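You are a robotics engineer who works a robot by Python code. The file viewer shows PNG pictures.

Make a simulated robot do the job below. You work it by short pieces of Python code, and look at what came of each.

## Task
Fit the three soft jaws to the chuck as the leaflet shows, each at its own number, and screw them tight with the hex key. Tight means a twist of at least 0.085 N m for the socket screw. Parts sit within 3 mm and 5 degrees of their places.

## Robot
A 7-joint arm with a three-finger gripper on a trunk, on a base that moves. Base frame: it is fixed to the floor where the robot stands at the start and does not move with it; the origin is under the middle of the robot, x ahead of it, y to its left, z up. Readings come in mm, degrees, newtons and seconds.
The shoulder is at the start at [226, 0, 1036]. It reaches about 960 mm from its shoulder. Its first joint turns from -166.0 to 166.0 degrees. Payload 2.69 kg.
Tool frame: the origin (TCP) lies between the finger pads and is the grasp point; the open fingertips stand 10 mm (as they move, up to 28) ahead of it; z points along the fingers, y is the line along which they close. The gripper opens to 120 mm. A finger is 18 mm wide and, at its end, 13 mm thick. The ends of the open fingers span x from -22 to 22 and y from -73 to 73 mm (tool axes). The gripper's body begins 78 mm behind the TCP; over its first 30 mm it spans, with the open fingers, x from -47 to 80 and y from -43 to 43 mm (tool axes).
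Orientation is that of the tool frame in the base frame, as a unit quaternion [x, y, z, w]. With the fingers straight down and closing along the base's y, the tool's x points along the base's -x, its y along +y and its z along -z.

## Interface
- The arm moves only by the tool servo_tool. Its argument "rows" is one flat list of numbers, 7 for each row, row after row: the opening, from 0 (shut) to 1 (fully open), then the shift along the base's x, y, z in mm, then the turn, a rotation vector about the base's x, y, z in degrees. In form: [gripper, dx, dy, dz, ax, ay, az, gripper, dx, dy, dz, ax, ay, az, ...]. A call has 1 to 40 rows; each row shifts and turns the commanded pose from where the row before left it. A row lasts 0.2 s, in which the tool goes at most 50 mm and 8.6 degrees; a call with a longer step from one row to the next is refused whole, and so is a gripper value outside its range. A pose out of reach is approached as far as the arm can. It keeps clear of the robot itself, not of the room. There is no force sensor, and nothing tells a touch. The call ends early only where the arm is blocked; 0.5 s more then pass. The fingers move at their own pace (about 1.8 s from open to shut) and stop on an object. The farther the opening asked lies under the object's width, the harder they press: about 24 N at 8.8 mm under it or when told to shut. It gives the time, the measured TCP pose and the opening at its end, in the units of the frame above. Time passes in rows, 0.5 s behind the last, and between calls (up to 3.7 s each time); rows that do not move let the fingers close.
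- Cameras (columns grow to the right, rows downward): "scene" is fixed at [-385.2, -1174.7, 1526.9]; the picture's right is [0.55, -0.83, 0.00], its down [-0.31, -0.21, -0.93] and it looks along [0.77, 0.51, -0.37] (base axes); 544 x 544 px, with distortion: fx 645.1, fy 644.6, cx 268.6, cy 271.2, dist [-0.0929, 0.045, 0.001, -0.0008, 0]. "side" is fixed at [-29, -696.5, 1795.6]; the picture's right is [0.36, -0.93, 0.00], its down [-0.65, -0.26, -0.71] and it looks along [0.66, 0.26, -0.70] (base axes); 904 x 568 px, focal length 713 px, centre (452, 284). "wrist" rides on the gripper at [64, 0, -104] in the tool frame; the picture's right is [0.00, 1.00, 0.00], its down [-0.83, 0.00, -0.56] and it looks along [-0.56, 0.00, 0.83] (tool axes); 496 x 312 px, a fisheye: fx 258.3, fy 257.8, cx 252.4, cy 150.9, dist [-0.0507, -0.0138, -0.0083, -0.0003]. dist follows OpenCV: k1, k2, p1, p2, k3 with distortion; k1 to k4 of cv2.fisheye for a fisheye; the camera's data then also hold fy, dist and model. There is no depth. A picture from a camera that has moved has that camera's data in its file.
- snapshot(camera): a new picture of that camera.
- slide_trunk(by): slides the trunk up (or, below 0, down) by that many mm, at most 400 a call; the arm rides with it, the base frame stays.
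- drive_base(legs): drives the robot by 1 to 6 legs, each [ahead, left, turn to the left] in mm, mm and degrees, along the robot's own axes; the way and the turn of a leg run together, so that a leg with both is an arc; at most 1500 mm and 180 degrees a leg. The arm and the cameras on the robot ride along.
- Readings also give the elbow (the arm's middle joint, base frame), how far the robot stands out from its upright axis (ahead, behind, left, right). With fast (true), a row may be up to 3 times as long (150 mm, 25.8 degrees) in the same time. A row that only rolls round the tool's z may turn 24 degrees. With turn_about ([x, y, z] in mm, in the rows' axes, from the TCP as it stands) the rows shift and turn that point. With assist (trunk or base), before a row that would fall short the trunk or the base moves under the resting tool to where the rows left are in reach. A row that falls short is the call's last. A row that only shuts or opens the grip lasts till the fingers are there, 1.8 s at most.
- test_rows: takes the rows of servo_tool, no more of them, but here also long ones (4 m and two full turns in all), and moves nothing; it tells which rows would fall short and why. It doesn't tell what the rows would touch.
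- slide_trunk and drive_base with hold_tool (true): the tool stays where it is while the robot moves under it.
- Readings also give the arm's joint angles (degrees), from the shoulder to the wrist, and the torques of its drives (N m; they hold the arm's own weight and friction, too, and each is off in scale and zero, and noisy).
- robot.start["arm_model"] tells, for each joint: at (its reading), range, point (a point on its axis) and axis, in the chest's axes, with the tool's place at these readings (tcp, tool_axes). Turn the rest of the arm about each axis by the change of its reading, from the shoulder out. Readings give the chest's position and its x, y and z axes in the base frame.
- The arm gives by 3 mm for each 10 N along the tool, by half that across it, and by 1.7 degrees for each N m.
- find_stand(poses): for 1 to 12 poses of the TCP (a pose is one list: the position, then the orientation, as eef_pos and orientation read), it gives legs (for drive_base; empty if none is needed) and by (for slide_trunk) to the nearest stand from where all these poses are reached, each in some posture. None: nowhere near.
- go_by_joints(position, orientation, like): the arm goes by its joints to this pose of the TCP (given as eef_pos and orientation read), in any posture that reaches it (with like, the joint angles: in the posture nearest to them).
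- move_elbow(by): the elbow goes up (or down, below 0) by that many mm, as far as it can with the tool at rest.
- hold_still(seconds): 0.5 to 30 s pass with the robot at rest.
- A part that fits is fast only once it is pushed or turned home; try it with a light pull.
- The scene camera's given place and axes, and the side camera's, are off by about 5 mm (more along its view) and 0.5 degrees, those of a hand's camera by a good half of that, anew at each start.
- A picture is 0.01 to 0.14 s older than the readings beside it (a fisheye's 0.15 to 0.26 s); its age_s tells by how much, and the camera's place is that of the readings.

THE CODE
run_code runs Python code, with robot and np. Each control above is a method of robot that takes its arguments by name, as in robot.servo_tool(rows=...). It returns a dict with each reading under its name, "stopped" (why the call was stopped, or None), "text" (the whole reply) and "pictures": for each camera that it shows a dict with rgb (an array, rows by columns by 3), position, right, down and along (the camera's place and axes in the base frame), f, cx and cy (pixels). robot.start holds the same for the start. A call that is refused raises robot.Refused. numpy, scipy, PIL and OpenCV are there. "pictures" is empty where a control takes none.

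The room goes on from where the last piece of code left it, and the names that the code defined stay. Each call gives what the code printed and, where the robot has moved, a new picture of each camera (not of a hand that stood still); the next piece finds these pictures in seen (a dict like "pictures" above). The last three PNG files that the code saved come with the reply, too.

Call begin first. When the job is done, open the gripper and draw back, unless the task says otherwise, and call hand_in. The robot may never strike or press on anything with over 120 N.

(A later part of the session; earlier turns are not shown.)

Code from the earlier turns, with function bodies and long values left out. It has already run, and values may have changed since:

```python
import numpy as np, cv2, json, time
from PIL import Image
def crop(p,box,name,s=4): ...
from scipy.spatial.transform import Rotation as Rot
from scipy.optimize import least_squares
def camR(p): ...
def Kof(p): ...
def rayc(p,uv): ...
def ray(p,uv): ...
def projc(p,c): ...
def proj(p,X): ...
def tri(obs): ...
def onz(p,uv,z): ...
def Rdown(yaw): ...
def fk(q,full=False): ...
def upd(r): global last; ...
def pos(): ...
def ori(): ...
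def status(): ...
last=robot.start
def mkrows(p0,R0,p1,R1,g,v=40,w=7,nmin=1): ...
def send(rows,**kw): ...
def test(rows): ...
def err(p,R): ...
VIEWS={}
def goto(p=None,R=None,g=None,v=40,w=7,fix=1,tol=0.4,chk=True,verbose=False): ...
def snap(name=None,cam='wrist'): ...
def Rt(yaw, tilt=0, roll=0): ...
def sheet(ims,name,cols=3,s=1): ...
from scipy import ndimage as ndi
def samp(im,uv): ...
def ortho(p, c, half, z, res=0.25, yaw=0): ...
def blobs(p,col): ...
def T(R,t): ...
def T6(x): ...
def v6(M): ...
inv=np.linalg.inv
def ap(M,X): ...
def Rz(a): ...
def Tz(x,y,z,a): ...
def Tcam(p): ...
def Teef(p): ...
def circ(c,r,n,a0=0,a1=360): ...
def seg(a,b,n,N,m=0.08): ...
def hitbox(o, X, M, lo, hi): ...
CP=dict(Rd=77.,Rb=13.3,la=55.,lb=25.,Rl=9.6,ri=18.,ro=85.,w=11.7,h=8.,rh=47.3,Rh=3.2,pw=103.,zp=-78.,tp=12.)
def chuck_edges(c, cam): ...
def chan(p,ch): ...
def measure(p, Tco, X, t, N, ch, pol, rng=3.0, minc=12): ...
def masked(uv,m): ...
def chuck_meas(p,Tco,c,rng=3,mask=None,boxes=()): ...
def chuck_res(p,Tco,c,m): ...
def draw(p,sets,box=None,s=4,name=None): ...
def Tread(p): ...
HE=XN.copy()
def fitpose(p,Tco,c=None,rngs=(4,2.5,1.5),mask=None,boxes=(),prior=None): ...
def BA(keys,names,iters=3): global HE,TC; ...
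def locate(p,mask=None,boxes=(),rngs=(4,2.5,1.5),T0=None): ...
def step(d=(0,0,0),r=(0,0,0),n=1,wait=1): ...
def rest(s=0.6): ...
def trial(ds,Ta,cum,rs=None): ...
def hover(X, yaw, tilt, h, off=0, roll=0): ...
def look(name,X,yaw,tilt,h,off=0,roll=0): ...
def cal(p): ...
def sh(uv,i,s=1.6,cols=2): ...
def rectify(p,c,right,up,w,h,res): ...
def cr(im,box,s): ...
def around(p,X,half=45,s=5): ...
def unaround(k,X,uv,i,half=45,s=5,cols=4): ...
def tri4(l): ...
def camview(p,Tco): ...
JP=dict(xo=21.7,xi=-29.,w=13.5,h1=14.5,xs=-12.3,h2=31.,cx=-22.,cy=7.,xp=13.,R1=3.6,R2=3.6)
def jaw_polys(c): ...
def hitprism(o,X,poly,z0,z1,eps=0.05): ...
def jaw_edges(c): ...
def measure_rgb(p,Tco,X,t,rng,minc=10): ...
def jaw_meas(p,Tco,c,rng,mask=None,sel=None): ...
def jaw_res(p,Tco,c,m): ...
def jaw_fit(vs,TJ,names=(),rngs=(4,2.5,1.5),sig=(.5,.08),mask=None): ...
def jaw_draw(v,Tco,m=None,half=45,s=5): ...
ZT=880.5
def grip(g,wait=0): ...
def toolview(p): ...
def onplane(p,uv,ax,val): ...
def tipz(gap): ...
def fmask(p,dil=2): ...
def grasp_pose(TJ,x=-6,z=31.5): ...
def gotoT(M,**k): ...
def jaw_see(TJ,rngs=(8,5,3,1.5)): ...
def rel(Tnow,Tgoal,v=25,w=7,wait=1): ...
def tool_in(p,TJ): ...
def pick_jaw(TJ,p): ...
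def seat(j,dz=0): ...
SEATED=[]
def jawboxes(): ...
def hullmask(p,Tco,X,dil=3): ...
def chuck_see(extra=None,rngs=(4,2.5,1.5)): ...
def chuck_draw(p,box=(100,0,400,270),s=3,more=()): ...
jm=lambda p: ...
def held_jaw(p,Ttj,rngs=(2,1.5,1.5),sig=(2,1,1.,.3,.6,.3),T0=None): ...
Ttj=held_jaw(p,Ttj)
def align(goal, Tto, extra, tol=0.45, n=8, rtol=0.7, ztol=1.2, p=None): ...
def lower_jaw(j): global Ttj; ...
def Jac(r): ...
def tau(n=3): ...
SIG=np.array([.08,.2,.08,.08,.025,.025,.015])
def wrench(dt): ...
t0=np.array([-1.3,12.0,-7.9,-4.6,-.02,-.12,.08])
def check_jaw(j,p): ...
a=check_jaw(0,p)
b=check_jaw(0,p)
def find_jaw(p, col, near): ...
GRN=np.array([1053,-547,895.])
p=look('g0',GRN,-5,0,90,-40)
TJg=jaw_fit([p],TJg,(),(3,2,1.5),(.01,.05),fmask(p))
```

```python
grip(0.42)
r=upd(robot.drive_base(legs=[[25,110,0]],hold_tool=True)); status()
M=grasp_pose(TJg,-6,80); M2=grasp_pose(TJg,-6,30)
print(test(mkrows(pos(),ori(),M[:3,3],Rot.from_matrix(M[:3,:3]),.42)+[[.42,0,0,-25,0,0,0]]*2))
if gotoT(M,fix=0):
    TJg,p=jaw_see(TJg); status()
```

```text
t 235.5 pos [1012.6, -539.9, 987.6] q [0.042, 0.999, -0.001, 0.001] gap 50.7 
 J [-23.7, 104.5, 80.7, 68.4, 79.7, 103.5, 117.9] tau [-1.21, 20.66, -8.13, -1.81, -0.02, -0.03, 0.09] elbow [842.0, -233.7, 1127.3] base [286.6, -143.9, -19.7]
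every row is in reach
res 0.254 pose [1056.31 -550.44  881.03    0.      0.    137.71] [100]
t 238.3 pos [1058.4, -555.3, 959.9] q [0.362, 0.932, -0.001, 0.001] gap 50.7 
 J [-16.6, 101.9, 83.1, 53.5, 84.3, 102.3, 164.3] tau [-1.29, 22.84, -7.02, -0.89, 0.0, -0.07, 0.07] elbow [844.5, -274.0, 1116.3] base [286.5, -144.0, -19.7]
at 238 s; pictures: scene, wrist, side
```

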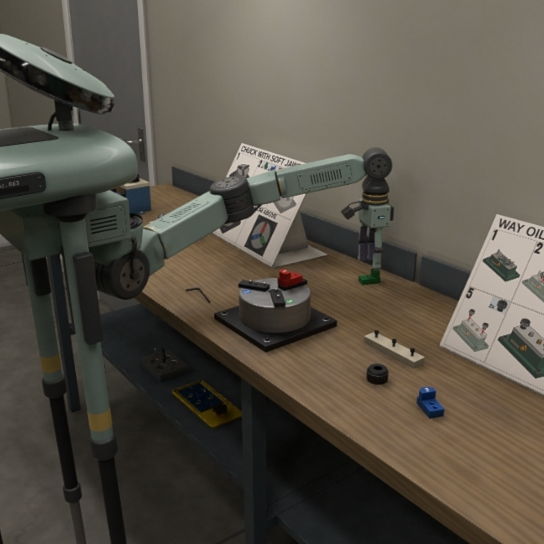

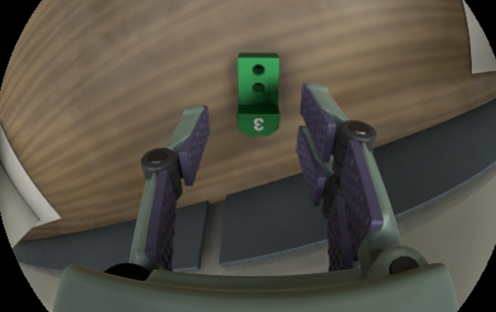

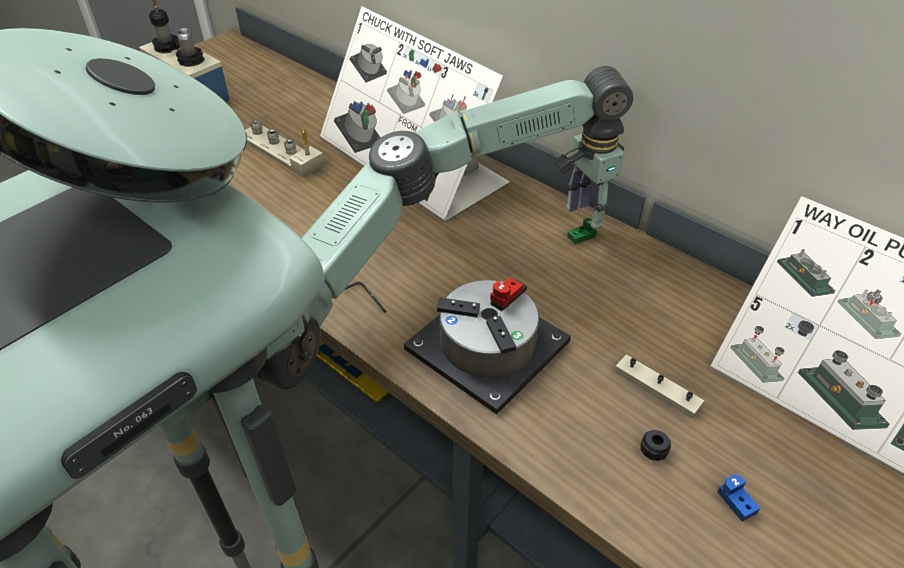

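```python
Ttj,p=pick_jaw(TJg,p)
if 26<last['finger_gap']<30:
    goto([1020,-545,1010],Rdown(-20),fix=0,v=25)
    goto([900,-520,1075],Rdown(20),fix=0,v=35)
    gotoT(seat(2,70)@inv(Ttj),fix=0,v=30)
    p=chuck_see(jm); print(p['q'],v6(inv(Tread(p))@p['Tt']))
    rel(p['Tt'],seat(2,22)@inv(Ttj),v=15)
    p=chuck_see(jm); Ttj=held_jaw(p,Ttj); print(p['q'],'jaw vs seat',v6(inv(seat(2))@p['Tt']@Ttj)); status()
    sheet([chuck_draw(p,(115,0,395,280),3),jaw_draw(p,p['Tjo'],p['m'],60,7)],'a.png',2)
```

```text
res 0.381 pose [1056.   -549.24  881.21    0.      0.    137.7 ] [104]
res 0.402 pose [1057.02 -551.09  880.84    0.      0.    137.81] [101]
off [-0.01  0.27 -0.03 -0.36 -0.31  0.18]
gap 28.2
held: res 0.308 97 vs nominal [ 0.18  0.18 -0.05  0.28  0.07  0.18]
held: res 0.31 100 vs nominal [ 0.2   0.12 -0.03  0.25  0.04  0.14]
gap 28.2 [-0.2  -0.12  0.03 -0.25 -0.04 -0.14]
(133, 0.134) [ 0.38  0.04 -0.11  0.08 -0.14  0.55]
held: res 0.37 99 vs nominal [-0.01  0.18 -0.38  0.04  0.37  0.2 ]
(121, 0.115) jaw vs seat [-1.07 -1.08 21.91 -0.22  0.21  0.48]
t 252.8 pos [695.6, -497.7, 1023.1] q [-0.344, 0.939, 0.002, -0.002] gap 28.2 
 J [-35.6, 112.3, 63.5, 122.6, 56.4, 98.1, 25.2] tau [-1.27, 11.56, -7.34, -5.04, -0.06, -0.08, 0.07] elbow [816.7, -165.9, 1187.5] base [286.5, -144.0, -19.7]
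at 253 s; pictures: scene, wrist, side, a.png
```

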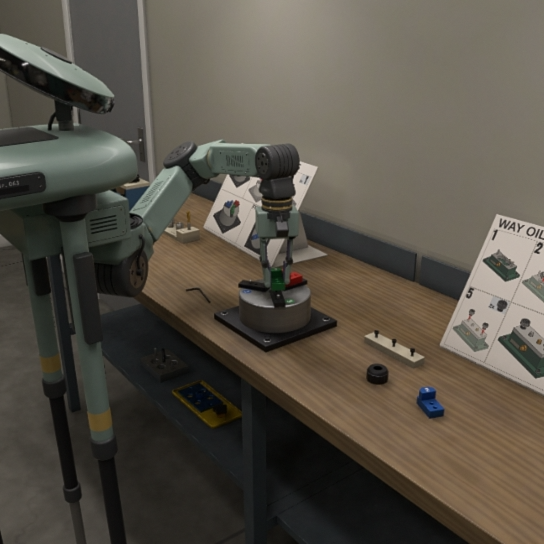

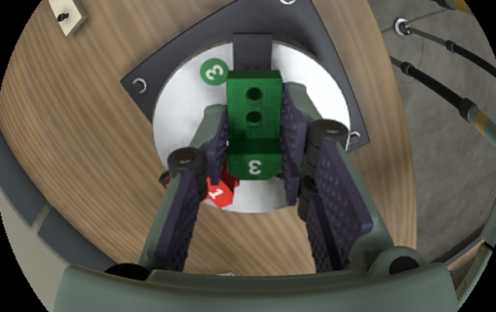

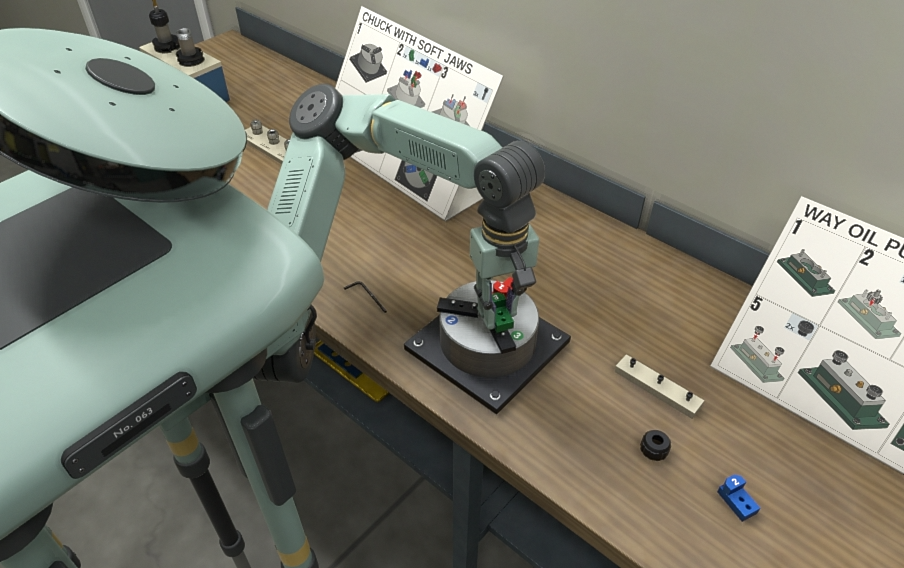

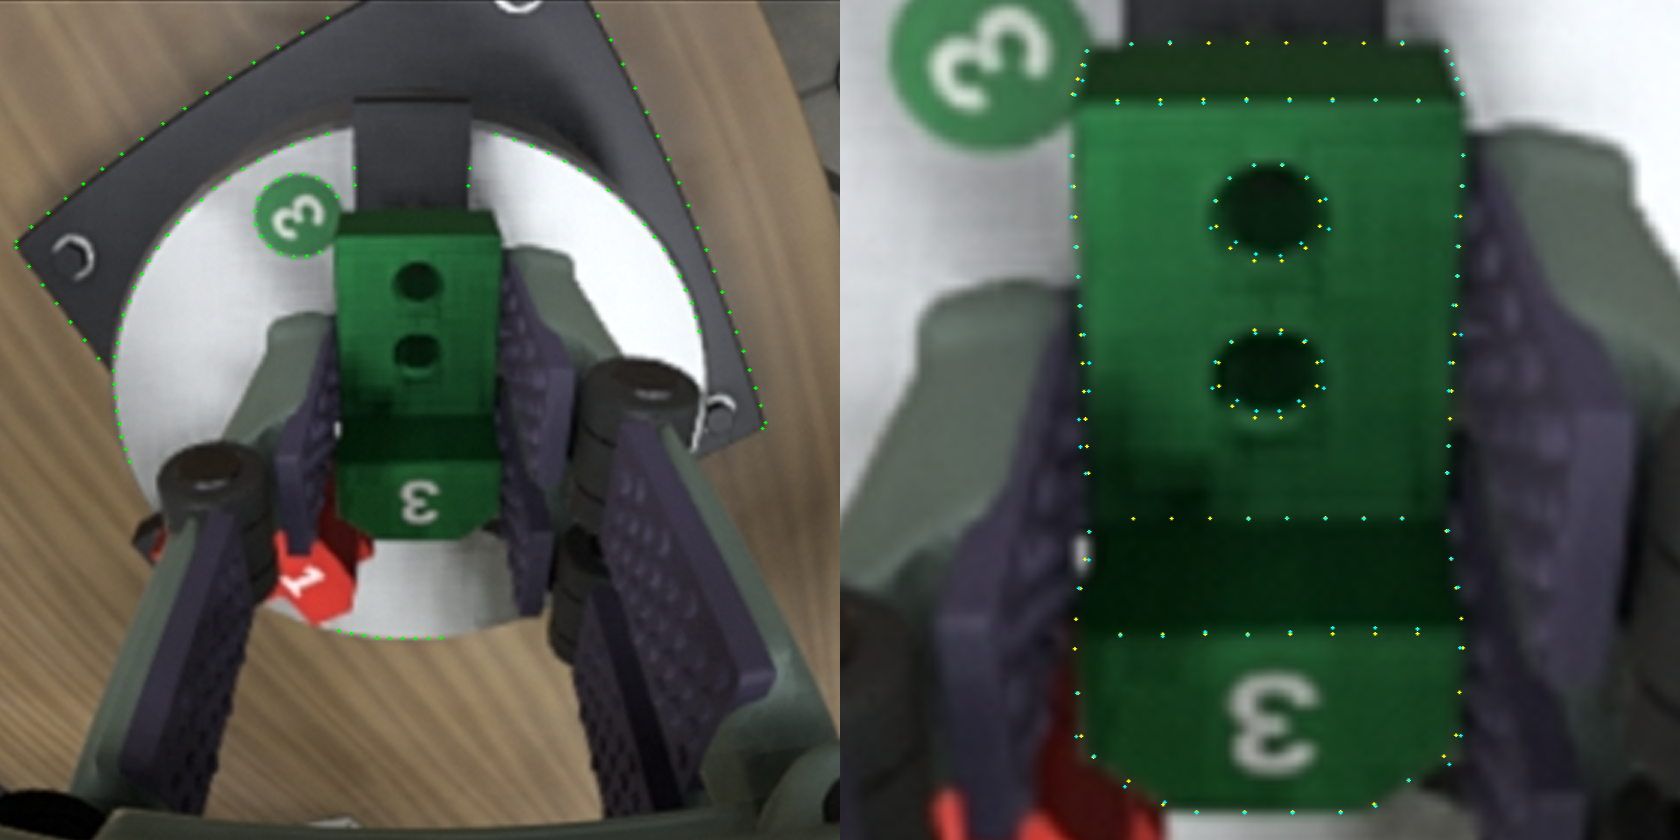

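```python
t0=tau()
p=lower_jaw(2)
print(wrench(tau()-t0))
```

```text
e [-1.07 -1.08 12.47 -0.22  0.21  0.49] (121, 0.105)
  e [ 0.18 -0.02  0.66 -0.19  0.18  0.5 ] (116, 0.124)
aligned True
held: res 0.382 102 vs nominal [ 0.13  0.14 -0.16  0.06  0.18  0.14]
cmd z 7.2 jaw [ 0.35  0.01  7.52 -0.18 -0.    0.44] [-1.3, 11.33, -7.45, -4.83, -0.05, -0.08, 0.07]
held: res 0.353 103 vs nominal [ 0.06  0.14 -0.24  0.14  0.3   0.18]
cmd z 5.2 jaw [-0.19  0.08  5.46 -0.14  0.1   0.46] [-1.55, 11.36, -7.52, -4.9, 0.08, -0.07, 0.07]
held: res 0.443 97 vs nominal [ 0.15  0.13 -0.07  0.14  0.23  0.1 ]
cmd z 3.2 jaw [-0.04  0.08  3.4  -0.13  0.07  0.37] [-1.45, 11.7, -7.49, -4.81, 0.02, -0.04, 0.07]
held: res 0.39 100 vs nominal [ 0.05  0.2  -0.24  0.15  0.32  0.1 ]
cmd z 1.2 jaw [-0.17  0.07  1.22 -0.11  0.18  0.38] [-1.38, 11.19, -7.29, -4.53, 0.02, -0.11, 0.07]
held: res 0.377 103 vs nominal [ 0.    0.21 -0.34  0.12  0.36  0.05]
cmd z -0.8 jaw [-0.22  0.09  1.01 -0.14  0.39  0.34] [-1.4, 10.48, -5.95, -3.85, -0.03, -0.17, 0.07]
held: res 0.597 103 vs nominal [-0.18  0.19 -0.63  0.08  0.74 -0.09]
cmd z -2.3 jaw [-0.35  0.09  0.52 -0.11  0.77  0.22] [-1.3, 9.83, -4.69, -2.84, -0.1, -0.25, 0.08]
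[ 0.9  -0.87  9.74  0.33  0.09 -0.01]
at 264 s; pictures: scene, wrist, side
```

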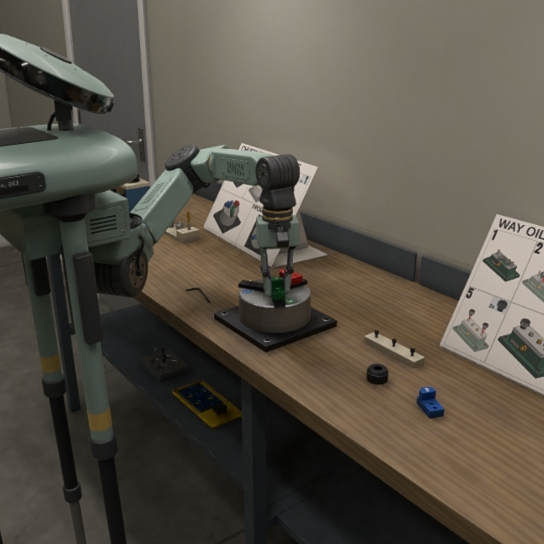

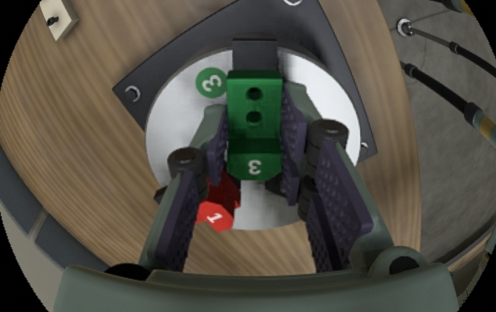

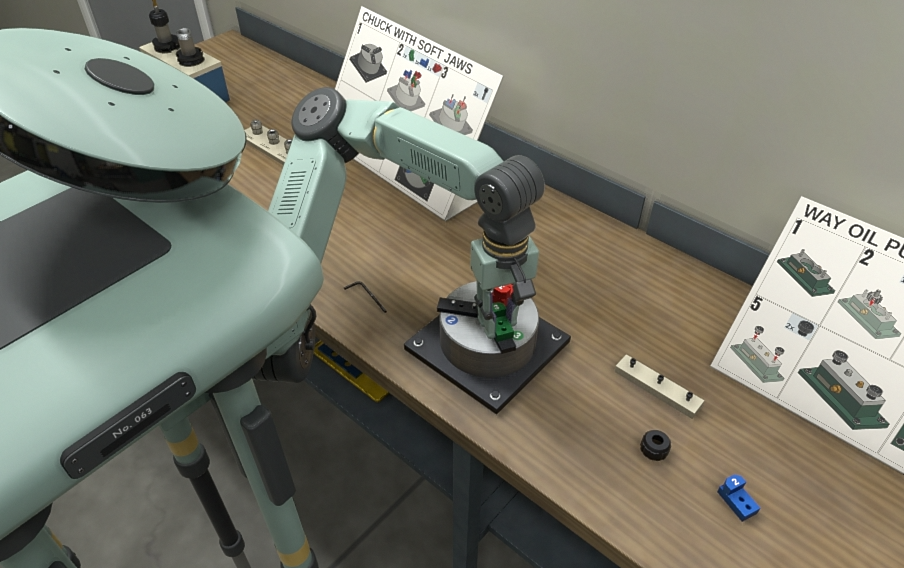

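```python
step((0,0,2.5)); rest()
grip(0.36,1); step((0,0,45),n=5); SEATED.append(2); grip(1.0)
p=chuck_see(); a=check_jaw(2,p)
goto([690,-520,1070],fix=0)
BLU=np.array([583,-882,895.])
goto([600,-800,1050],Rdown(45),fix=0)
p=look('b0',BLU,50,0,90,-25); status()
TJb=find_jaw(p,'b',BLU); TJb=jaw_fit([p],TJb,(),(3,2,1.5),(.01,.05),fmask(p))
sheet([a,jaw_draw(p,p['Tjo'],p['m'],50,6)],'a.png',2)
```

```text
jaw 3 vs seat [0.06 0.05 1.15 0.   0.   0.26] 98
t 274.8 pos [566.2, -901.2, 985.2] q [-0.425, 0.905, -0.002, 0.001] gap 120.1 
 J [45.7, 107.5, 94.8, 35.7, 75.9, 101.3, 27.8] tau [-1.52, 24.2, -5.16, -2.11, -0.07, -0.07, 0.09] elbow [603.8, -547.7, 1139.4] base [286.5, -144.0, -19.7]
[(np.float64(0.06), array([ 578.77, -894.88,  226.25])), (np.float64(0.07), array([ 578.25, -895.6 ,  226.51])), (np.float64(0.07), array([ 578.28, -895.67,  226.64])), (np.float64(0.07), array([ 578.74, -895.39,  227.8 ]))]
res 0.216 pose [ 577.7  -895.94  880.07   -0.     -0.   -132.67] [108]
at 275 s; pictures: scene, wrist, side, a.png
```

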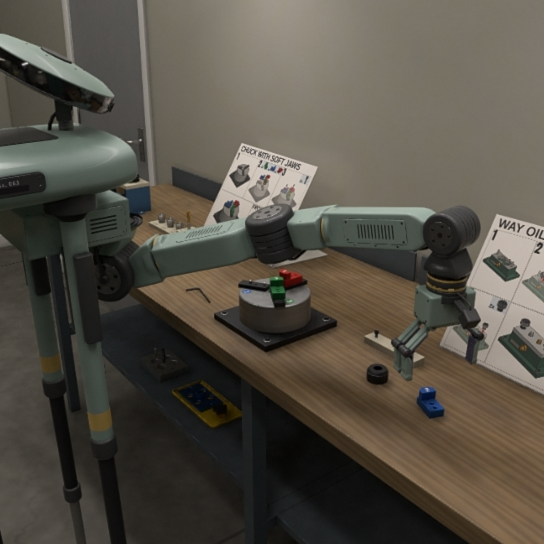

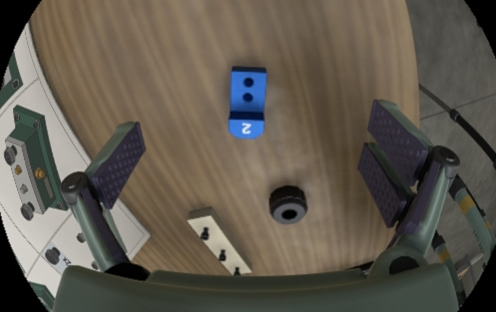

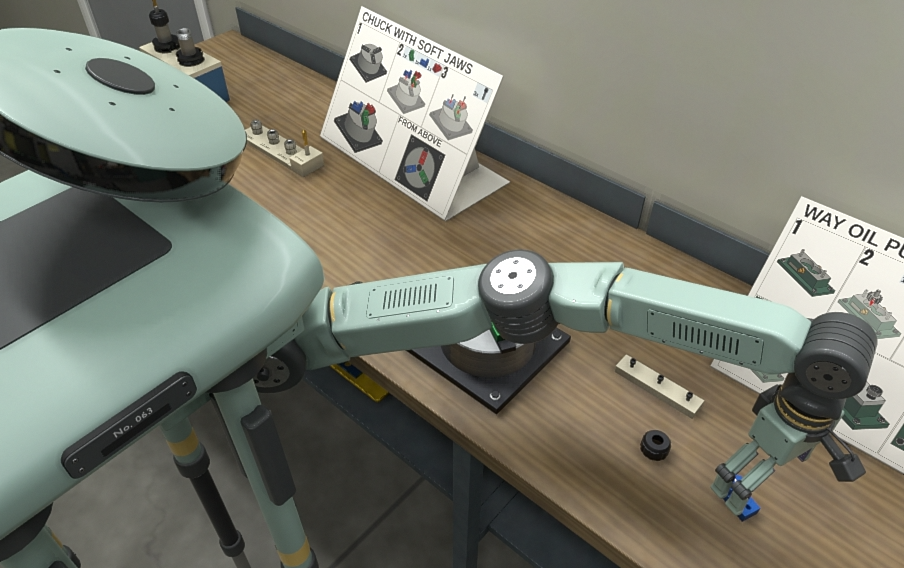

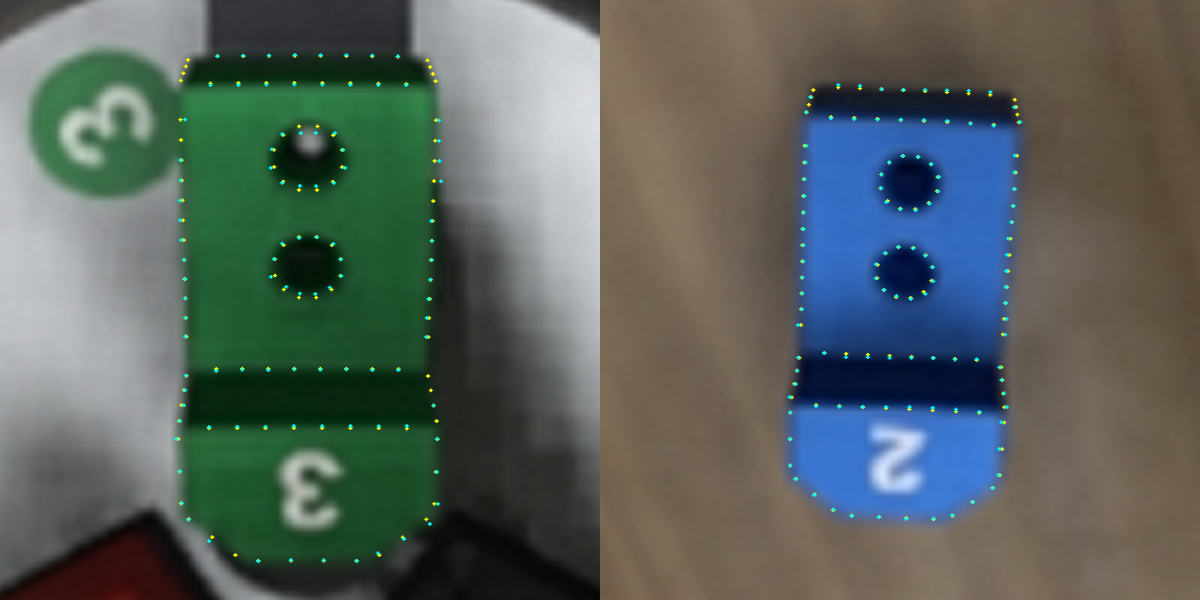

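```python
grip(0.42)
gotoT(grasp_pose(TJb,-6,80),fix=0)
TJb,p=jaw_see(TJb); status()
Ttj,p=pick_jaw(TJb,p); status()
if 26<last['finger_gap']<30:
    goto([600,-830,1040],Rdown(30),fix=0,v=25)
    goto([680,-600,1085],Rdown(-30),fix=0,v=35)
    if gotoT(seat(1,75)@inv(Ttj),fix=0,v=30):
        p=chuck_see(jm); print(p['q'],v6(inv(Tread(p))@p['Tt']))
        rel(p['Tt'],seat(1,22)@inv(Ttj),v=15)
        p=chuck_see(jm); Ttj=held_jaw(p,Ttj); print(p['q'],'jaw vs seat',v6(inv(seat(1))@p['Tt']@Ttj)); status()
        sheet([chuck_draw(p,(115,0,395,280),3),jaw_draw(p,p['Tjo'],p['m'],60,7)],'a.png',2)
```

```text
res 0.306 pose [ 577.96 -895.5   880.18   -0.     -0.   -132.31] [103]
t 277.4 pos [581.6, -892.8, 959.8] q [-0.402, 0.916, 0.002, 0.0] gap 50.7 
 J [40.6, 106.1, 94.3, 43.2, 75.7, 98.9, 28.6] tau [-1.37, 23.62, -5.96, -2.2, -0.05, -0.08, 0.08] elbow [634.8, -540.1, 1133.0] base [286.5, -144.0, -19.7]
res 0.254 pose [ 578.7  -895.6   881.39   -0.     -0.   -131.83] [110]
res 0.37 pose [ 577.83 -895.07  880.96   -0.     -0.   -132.55] [107]
off [ 0.27 -0.35 -0.3  -0.4  -0.18 -0.66]
gap 28.1
held: res 0.351 89 vs nominal [-0.4   0.06 -0.43  0.17  0.13  0.2 ]
held: res 0.359 95 vs nominal [-0.45  0.06 -0.49  0.17  0.27  0.19]
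gap 28.1 [ 0.45 -0.06  0.49 -0.17 -0.27 -0.19]
t 284.1 pos [583.6, -889.0, 944.1] q [-0.408, 0.913, 0.004, 0.0] gap 28.1 
 J [39.2, 104.9, 94.5, 45.9, 75.9, 97.5, 26.7] tau [-1.34, 23.73, -6.47, -2.24, -0.04, -0.11, 0.06] elbow [646.8, -537.5, 1125.5] base [286.5, -144.0, -19.7]
(138, 0.116) [-0.17 -0.69  0.27 -0.1  -0.2   0.14]
held: res 0.405 93 vs nominal [-0.44  0.15 -0.21  0.02  0.02  0.13]
(125, 0.116) jaw vs seat [ 0.37 -0.39 22.38 -0.05 -0.21 -0.12]
t 292.5 pos [719.4, -432.3, 1023.3] q [0.645, 0.764, 0.003, -0.003] gap 28.1 
 J [-45.7, 106.3, 57.7, 127.6, 56.5, 103.9, 149.8] tau [-1.25, 11.2, -7.01, -4.81, 0.0, -0.03, 0.05] elbow [813.7, -99.0, 1154.0] base [286.5, -144.0, -19.7]
at 293 s; pictures: scene, wrist, side, a.png
```

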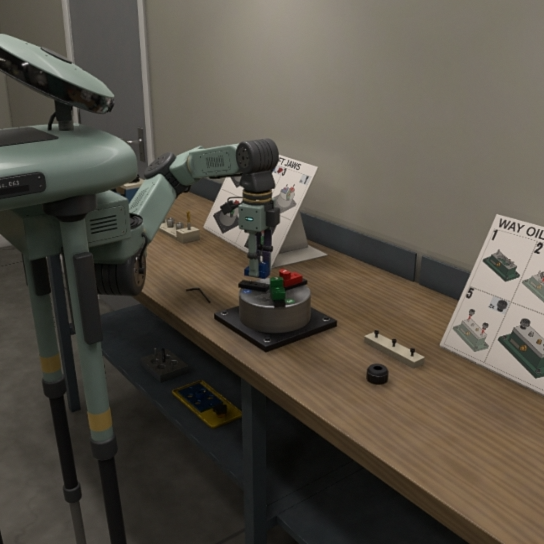

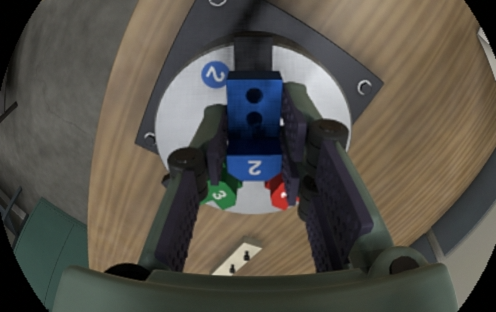

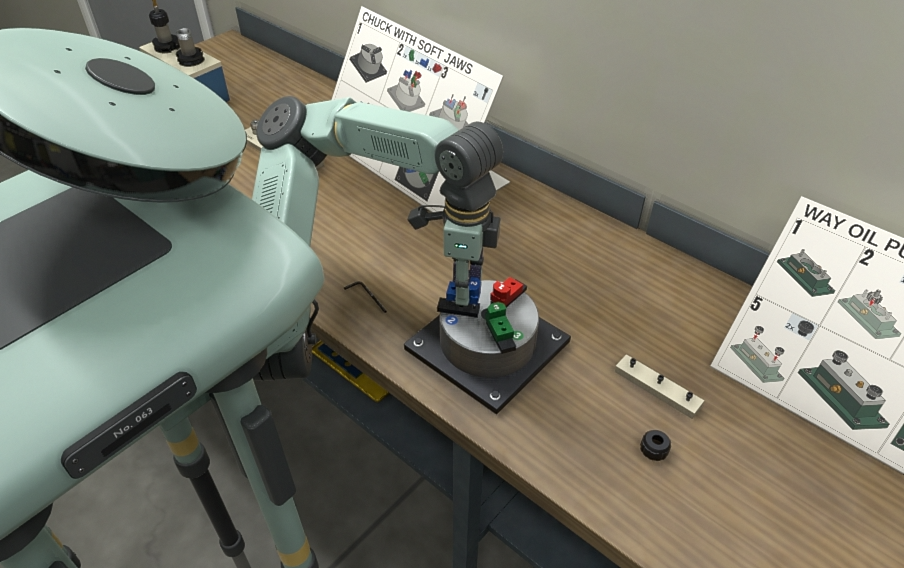

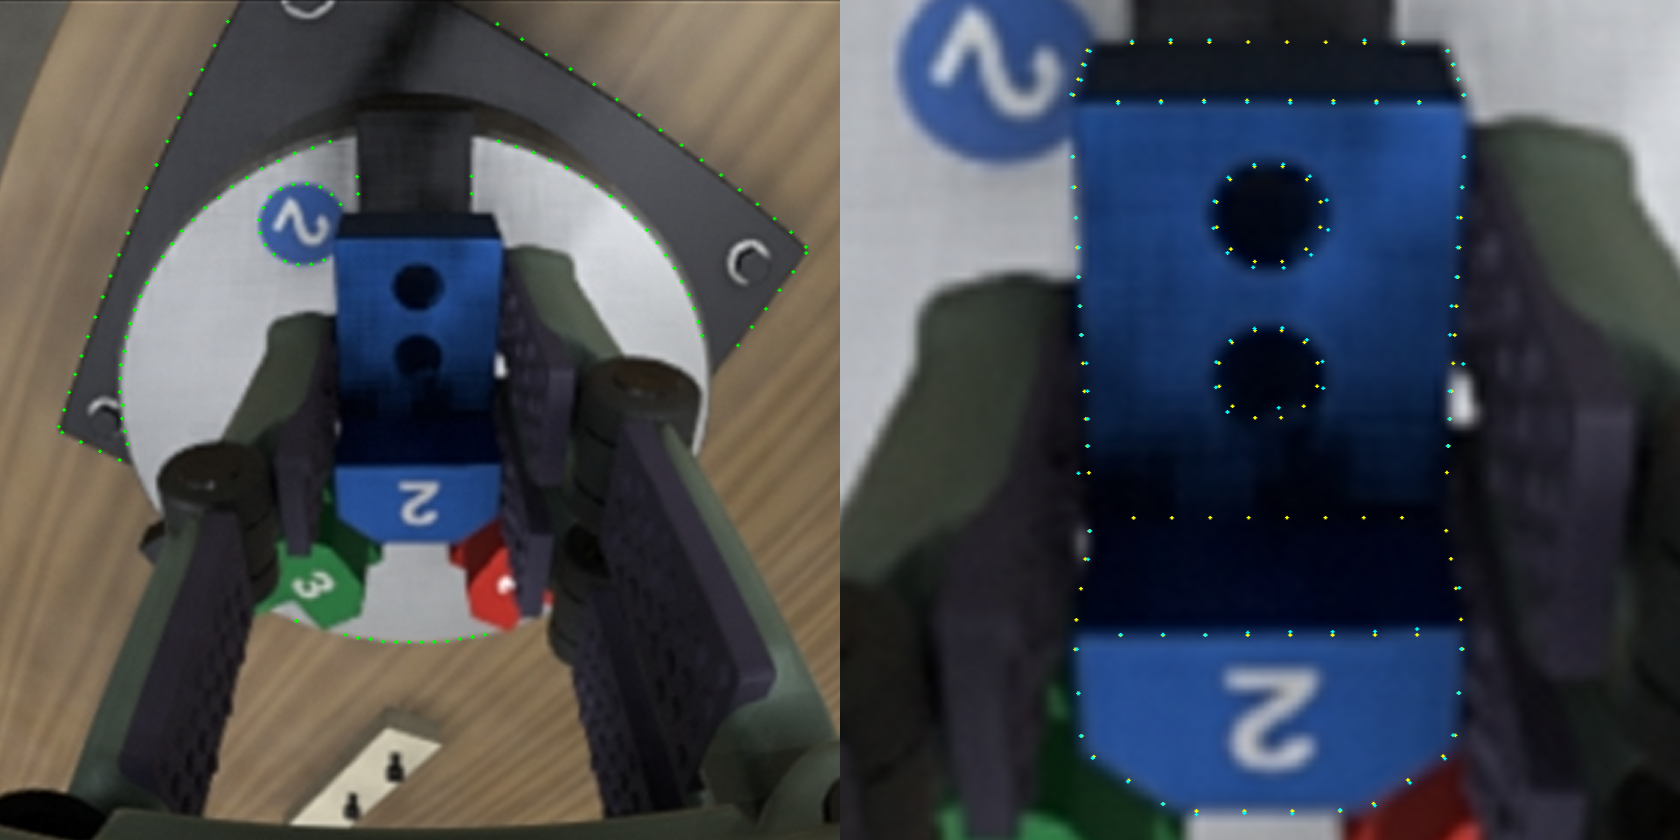

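```python
t0=tau()
p=lower_jaw(1)
print(wrench(tau()-t0)); e=v6(inv(seat(1))@p['Tt']@Ttj)
if e[2]<1.6:
    step((0,0,2.5)); rest()
    grip(0.36,1); step((0,0,45),n=5); SEATED.append(1); grip(1.0)
    p=chuck_see(); a=check_jaw(1,p)
    goto([715,-468,1050],Rt(-20,15),fix=0); p=chuck_see(); VIEWS['j3']=p
    ims=[check_jaw(j,p) for j in range(3)]
    sheet([a]+ims,'a.png',4,.7)
```

```text
e [ 0.39 -0.31 13.02 -0.05 -0.22 -0.1 ] (125, 0.12)
  e [ 0.21  0.17 -0.37 -0.07 -0.23 -0.12] (115, 0.122)
aligned True
held: res 0.343 89 vs nominal [-0.63  0.12 -0.26 -0.02  0.4   0.18]
cmd z 6.1 jaw [-0.01  0.21  5.82 -0.09  0.14 -0.09] [-1.32, 11.17, -6.99, -4.68, 0.01, -0.04, 0.06]
held: res 0.349 90 vs nominal [-0.61  0.12 -0.28  0.01  0.31  0.12]
cmd z 4.1 jaw [ 0.27  0.06  3.59 -0.17  0.22 -0.08] [-1.3, 11.22, -6.72, -3.93, -0.62, 0.17, 0.09]
held: res 0.364 92 vs nominal [-0.46  0.12 -0.11 -0.03  0.15  0.12]
cmd z 2.1 jaw [ 0.41  0.    1.82 -0.09 -0.11 -0.12] [-1.3, 11.41, -6.93, -4.58, -0.07, -0.02, 0.09]
held: res 0.496 91 vs nominal [-0.54  0.08 -0.29 -0.01  0.38  0.09]
cmd z 0.1 jaw [ 0.31 -0.01  0.81 -0.18  0.28 -0.15] [-1.22, 10.88, -5.96, -3.97, -0.02, -0.07, 0.06]
held: res 0.542 90 vs nominal [-0.56  0.1  -0.31 -0.01  0.45  0.11]
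cmd z -1.9 jaw [ 0.22  0.18  0.66 -0.24  0.45 -0.03] [-0.4, 10.4, -5.01, -3.05, -0.41, -0.48, 0.12]
[ 2.4   1.47  7.52 -0.09  0.06  0.03]
jaw 2 vs seat [0.61 0.24 1.13 0.   0.   0.05] 104
jaw 1 vs seat [-0.32 -0.26  1.93  0.    0.    0.21] 86
jaw 2 vs seat [ 0.48  0.24  0.8   0.    0.   -0.12] 95
jaw 3 vs seat [-0.41  0.05  0.92  0.    0.    0.24] 89
at 312 s; pictures: scene, wrist, side, a.png
```

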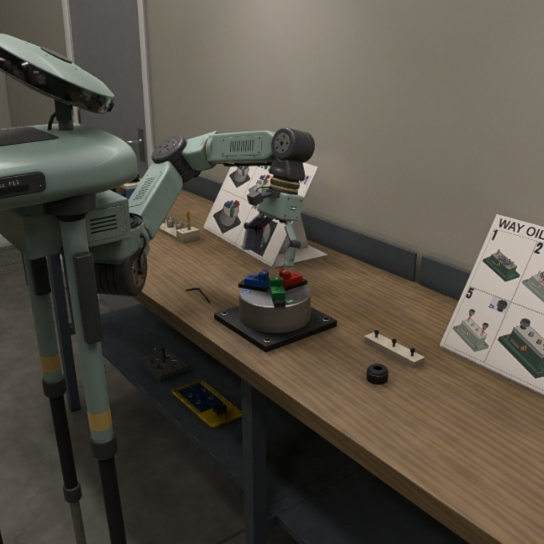

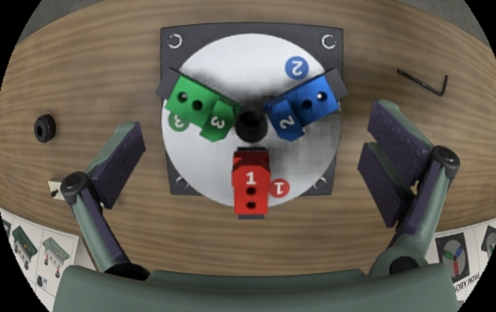

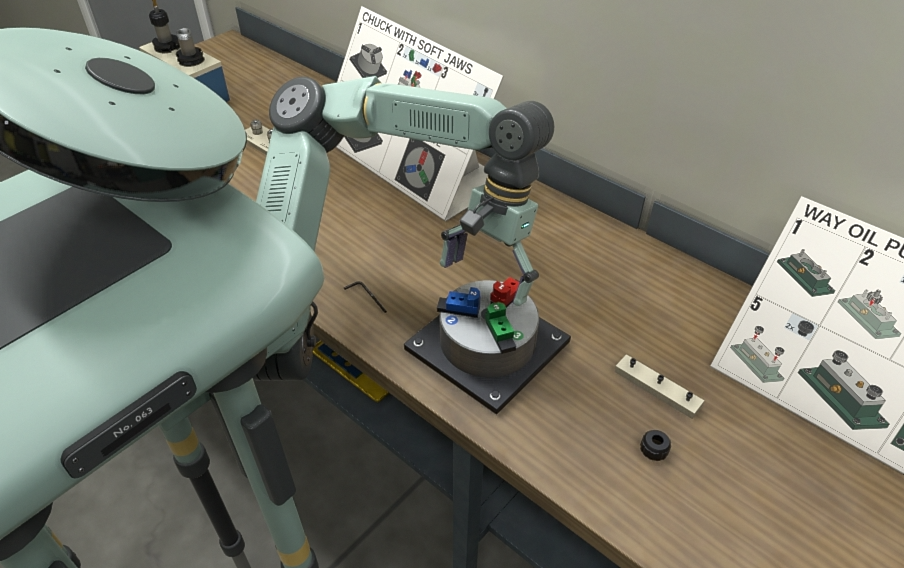

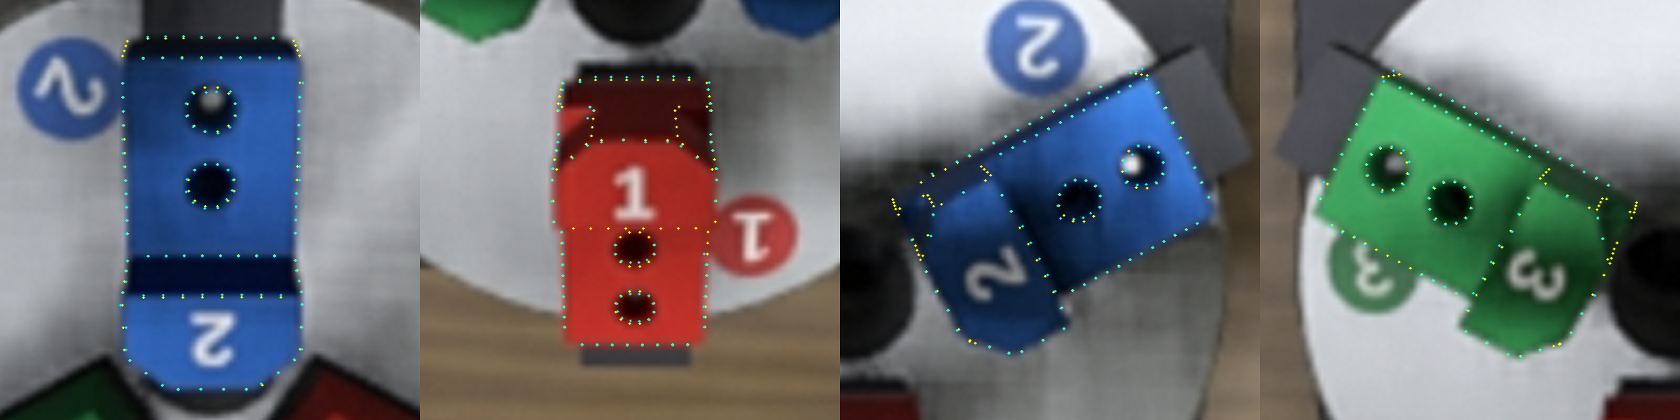

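```python
p=cal(VIEWS['j3']); 
print(tri([(cal(VIEWS['c3']),(71,170)),(cal(VIEWS['c2']),(52,228))]))
print(onz(cal(VIEWS['b0']),[(205,235),(222,256),(238,272)],905))
SC=np.array([737,-752,905.])
goto([720,-640,1060],Rt(-20,0),fix=0)
look('s0',SC,-20,0,75,-20); status()
```

```text
(array([ 725.23, -812.05,  876.27]), [[2.6, -1.7], [-3.0, 0.6]])
[[ 723.39 -801.19  905.  ]
 [ 740.35 -755.27  905.  ]
 [ 754.   -708.85  905.  ]]
t 315.1 pos [717.1, -743.6, 981.5] q [0.172, 0.985, 0.0, 0.001] gap 119.8 
 J [4.7, 111.2, 87.1, 79.9, 69.8, 96.3, 93.6] tau [-1.32, 18.54, -8.4, -3.07, -0.06, -0.03, 0.09] elbow [785.0, -394.8, 1163.7] base [286.5, -144.0, -19.7]
at 315 s; pictures: scene, wrist, side
```

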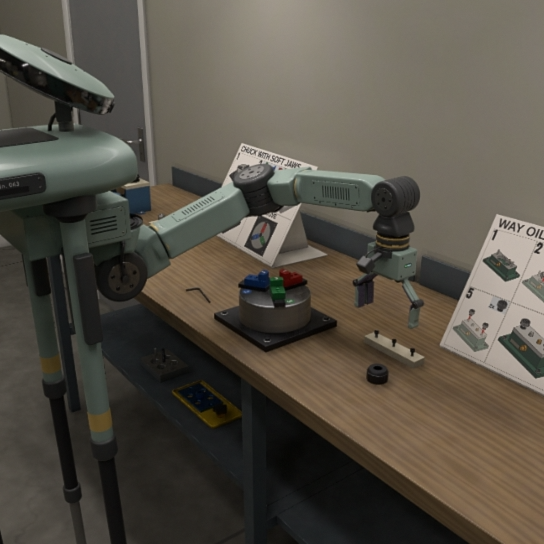

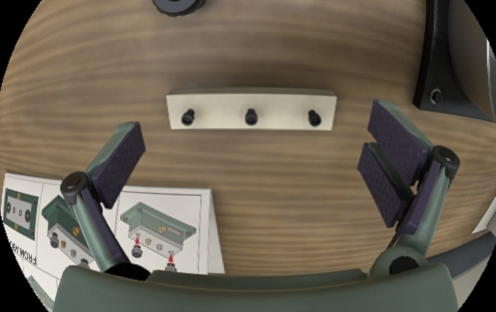

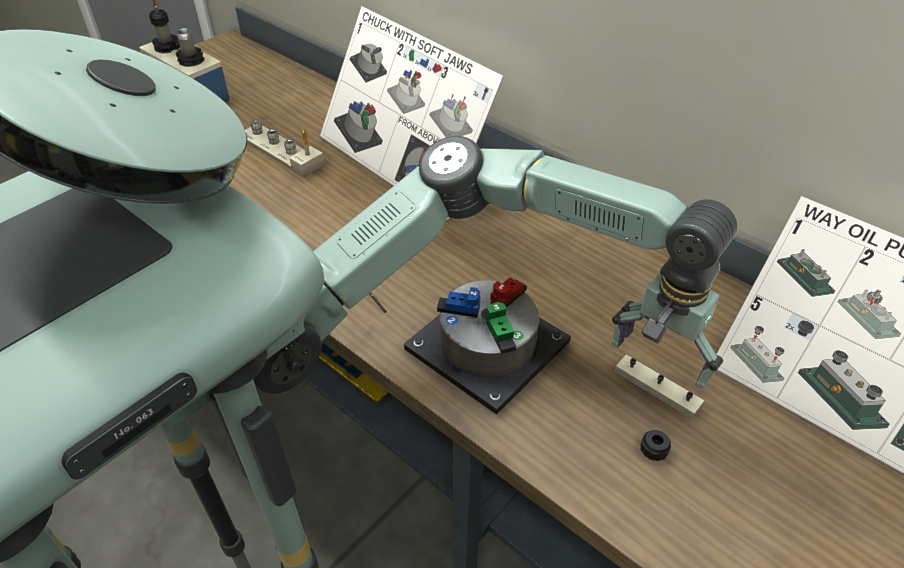

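```python
p=cal(VIEWS['s0']); print(tri([(p,(251,119)),(cal(VIEWS['b0']),(222,258))]))
SC=np.array([739,-755,908.])
look('s1',SC,-20,28,32,0)
look('s2',SC,-20,-15,35,-10)
look('s3',SC,70,0,35,0)
look('s4',SC,25,25,35,10)
look('s5',SC,130,0,35,-10)
ks=['s%d'%i for i in range(6)]
sheet([around(VIEWS[k],SC,30,10) for k in ks],'a.png',3); status()
```

```text
(array([ 739.59, -754.81,  907.92]), [[-0.1, 0.9], [0.5, -0.2]])
t 330.0 pos [745.6, -760.9, 942.7] q [0.906, -0.423, 0.0, 0.002] gap 119.8 
 J [6.2, 111.8, 95.8, 75.6, 67.4, 89.8, -50.5] tau [-1.39, 19.33, -8.27, -3.57, -0.04, -0.13, 0.1] elbow [780.8, -402.7, 1166.6] base [286.5, -144.0, -19.7]
at 330 s; pictures: scene, wrist, side, a.png
```

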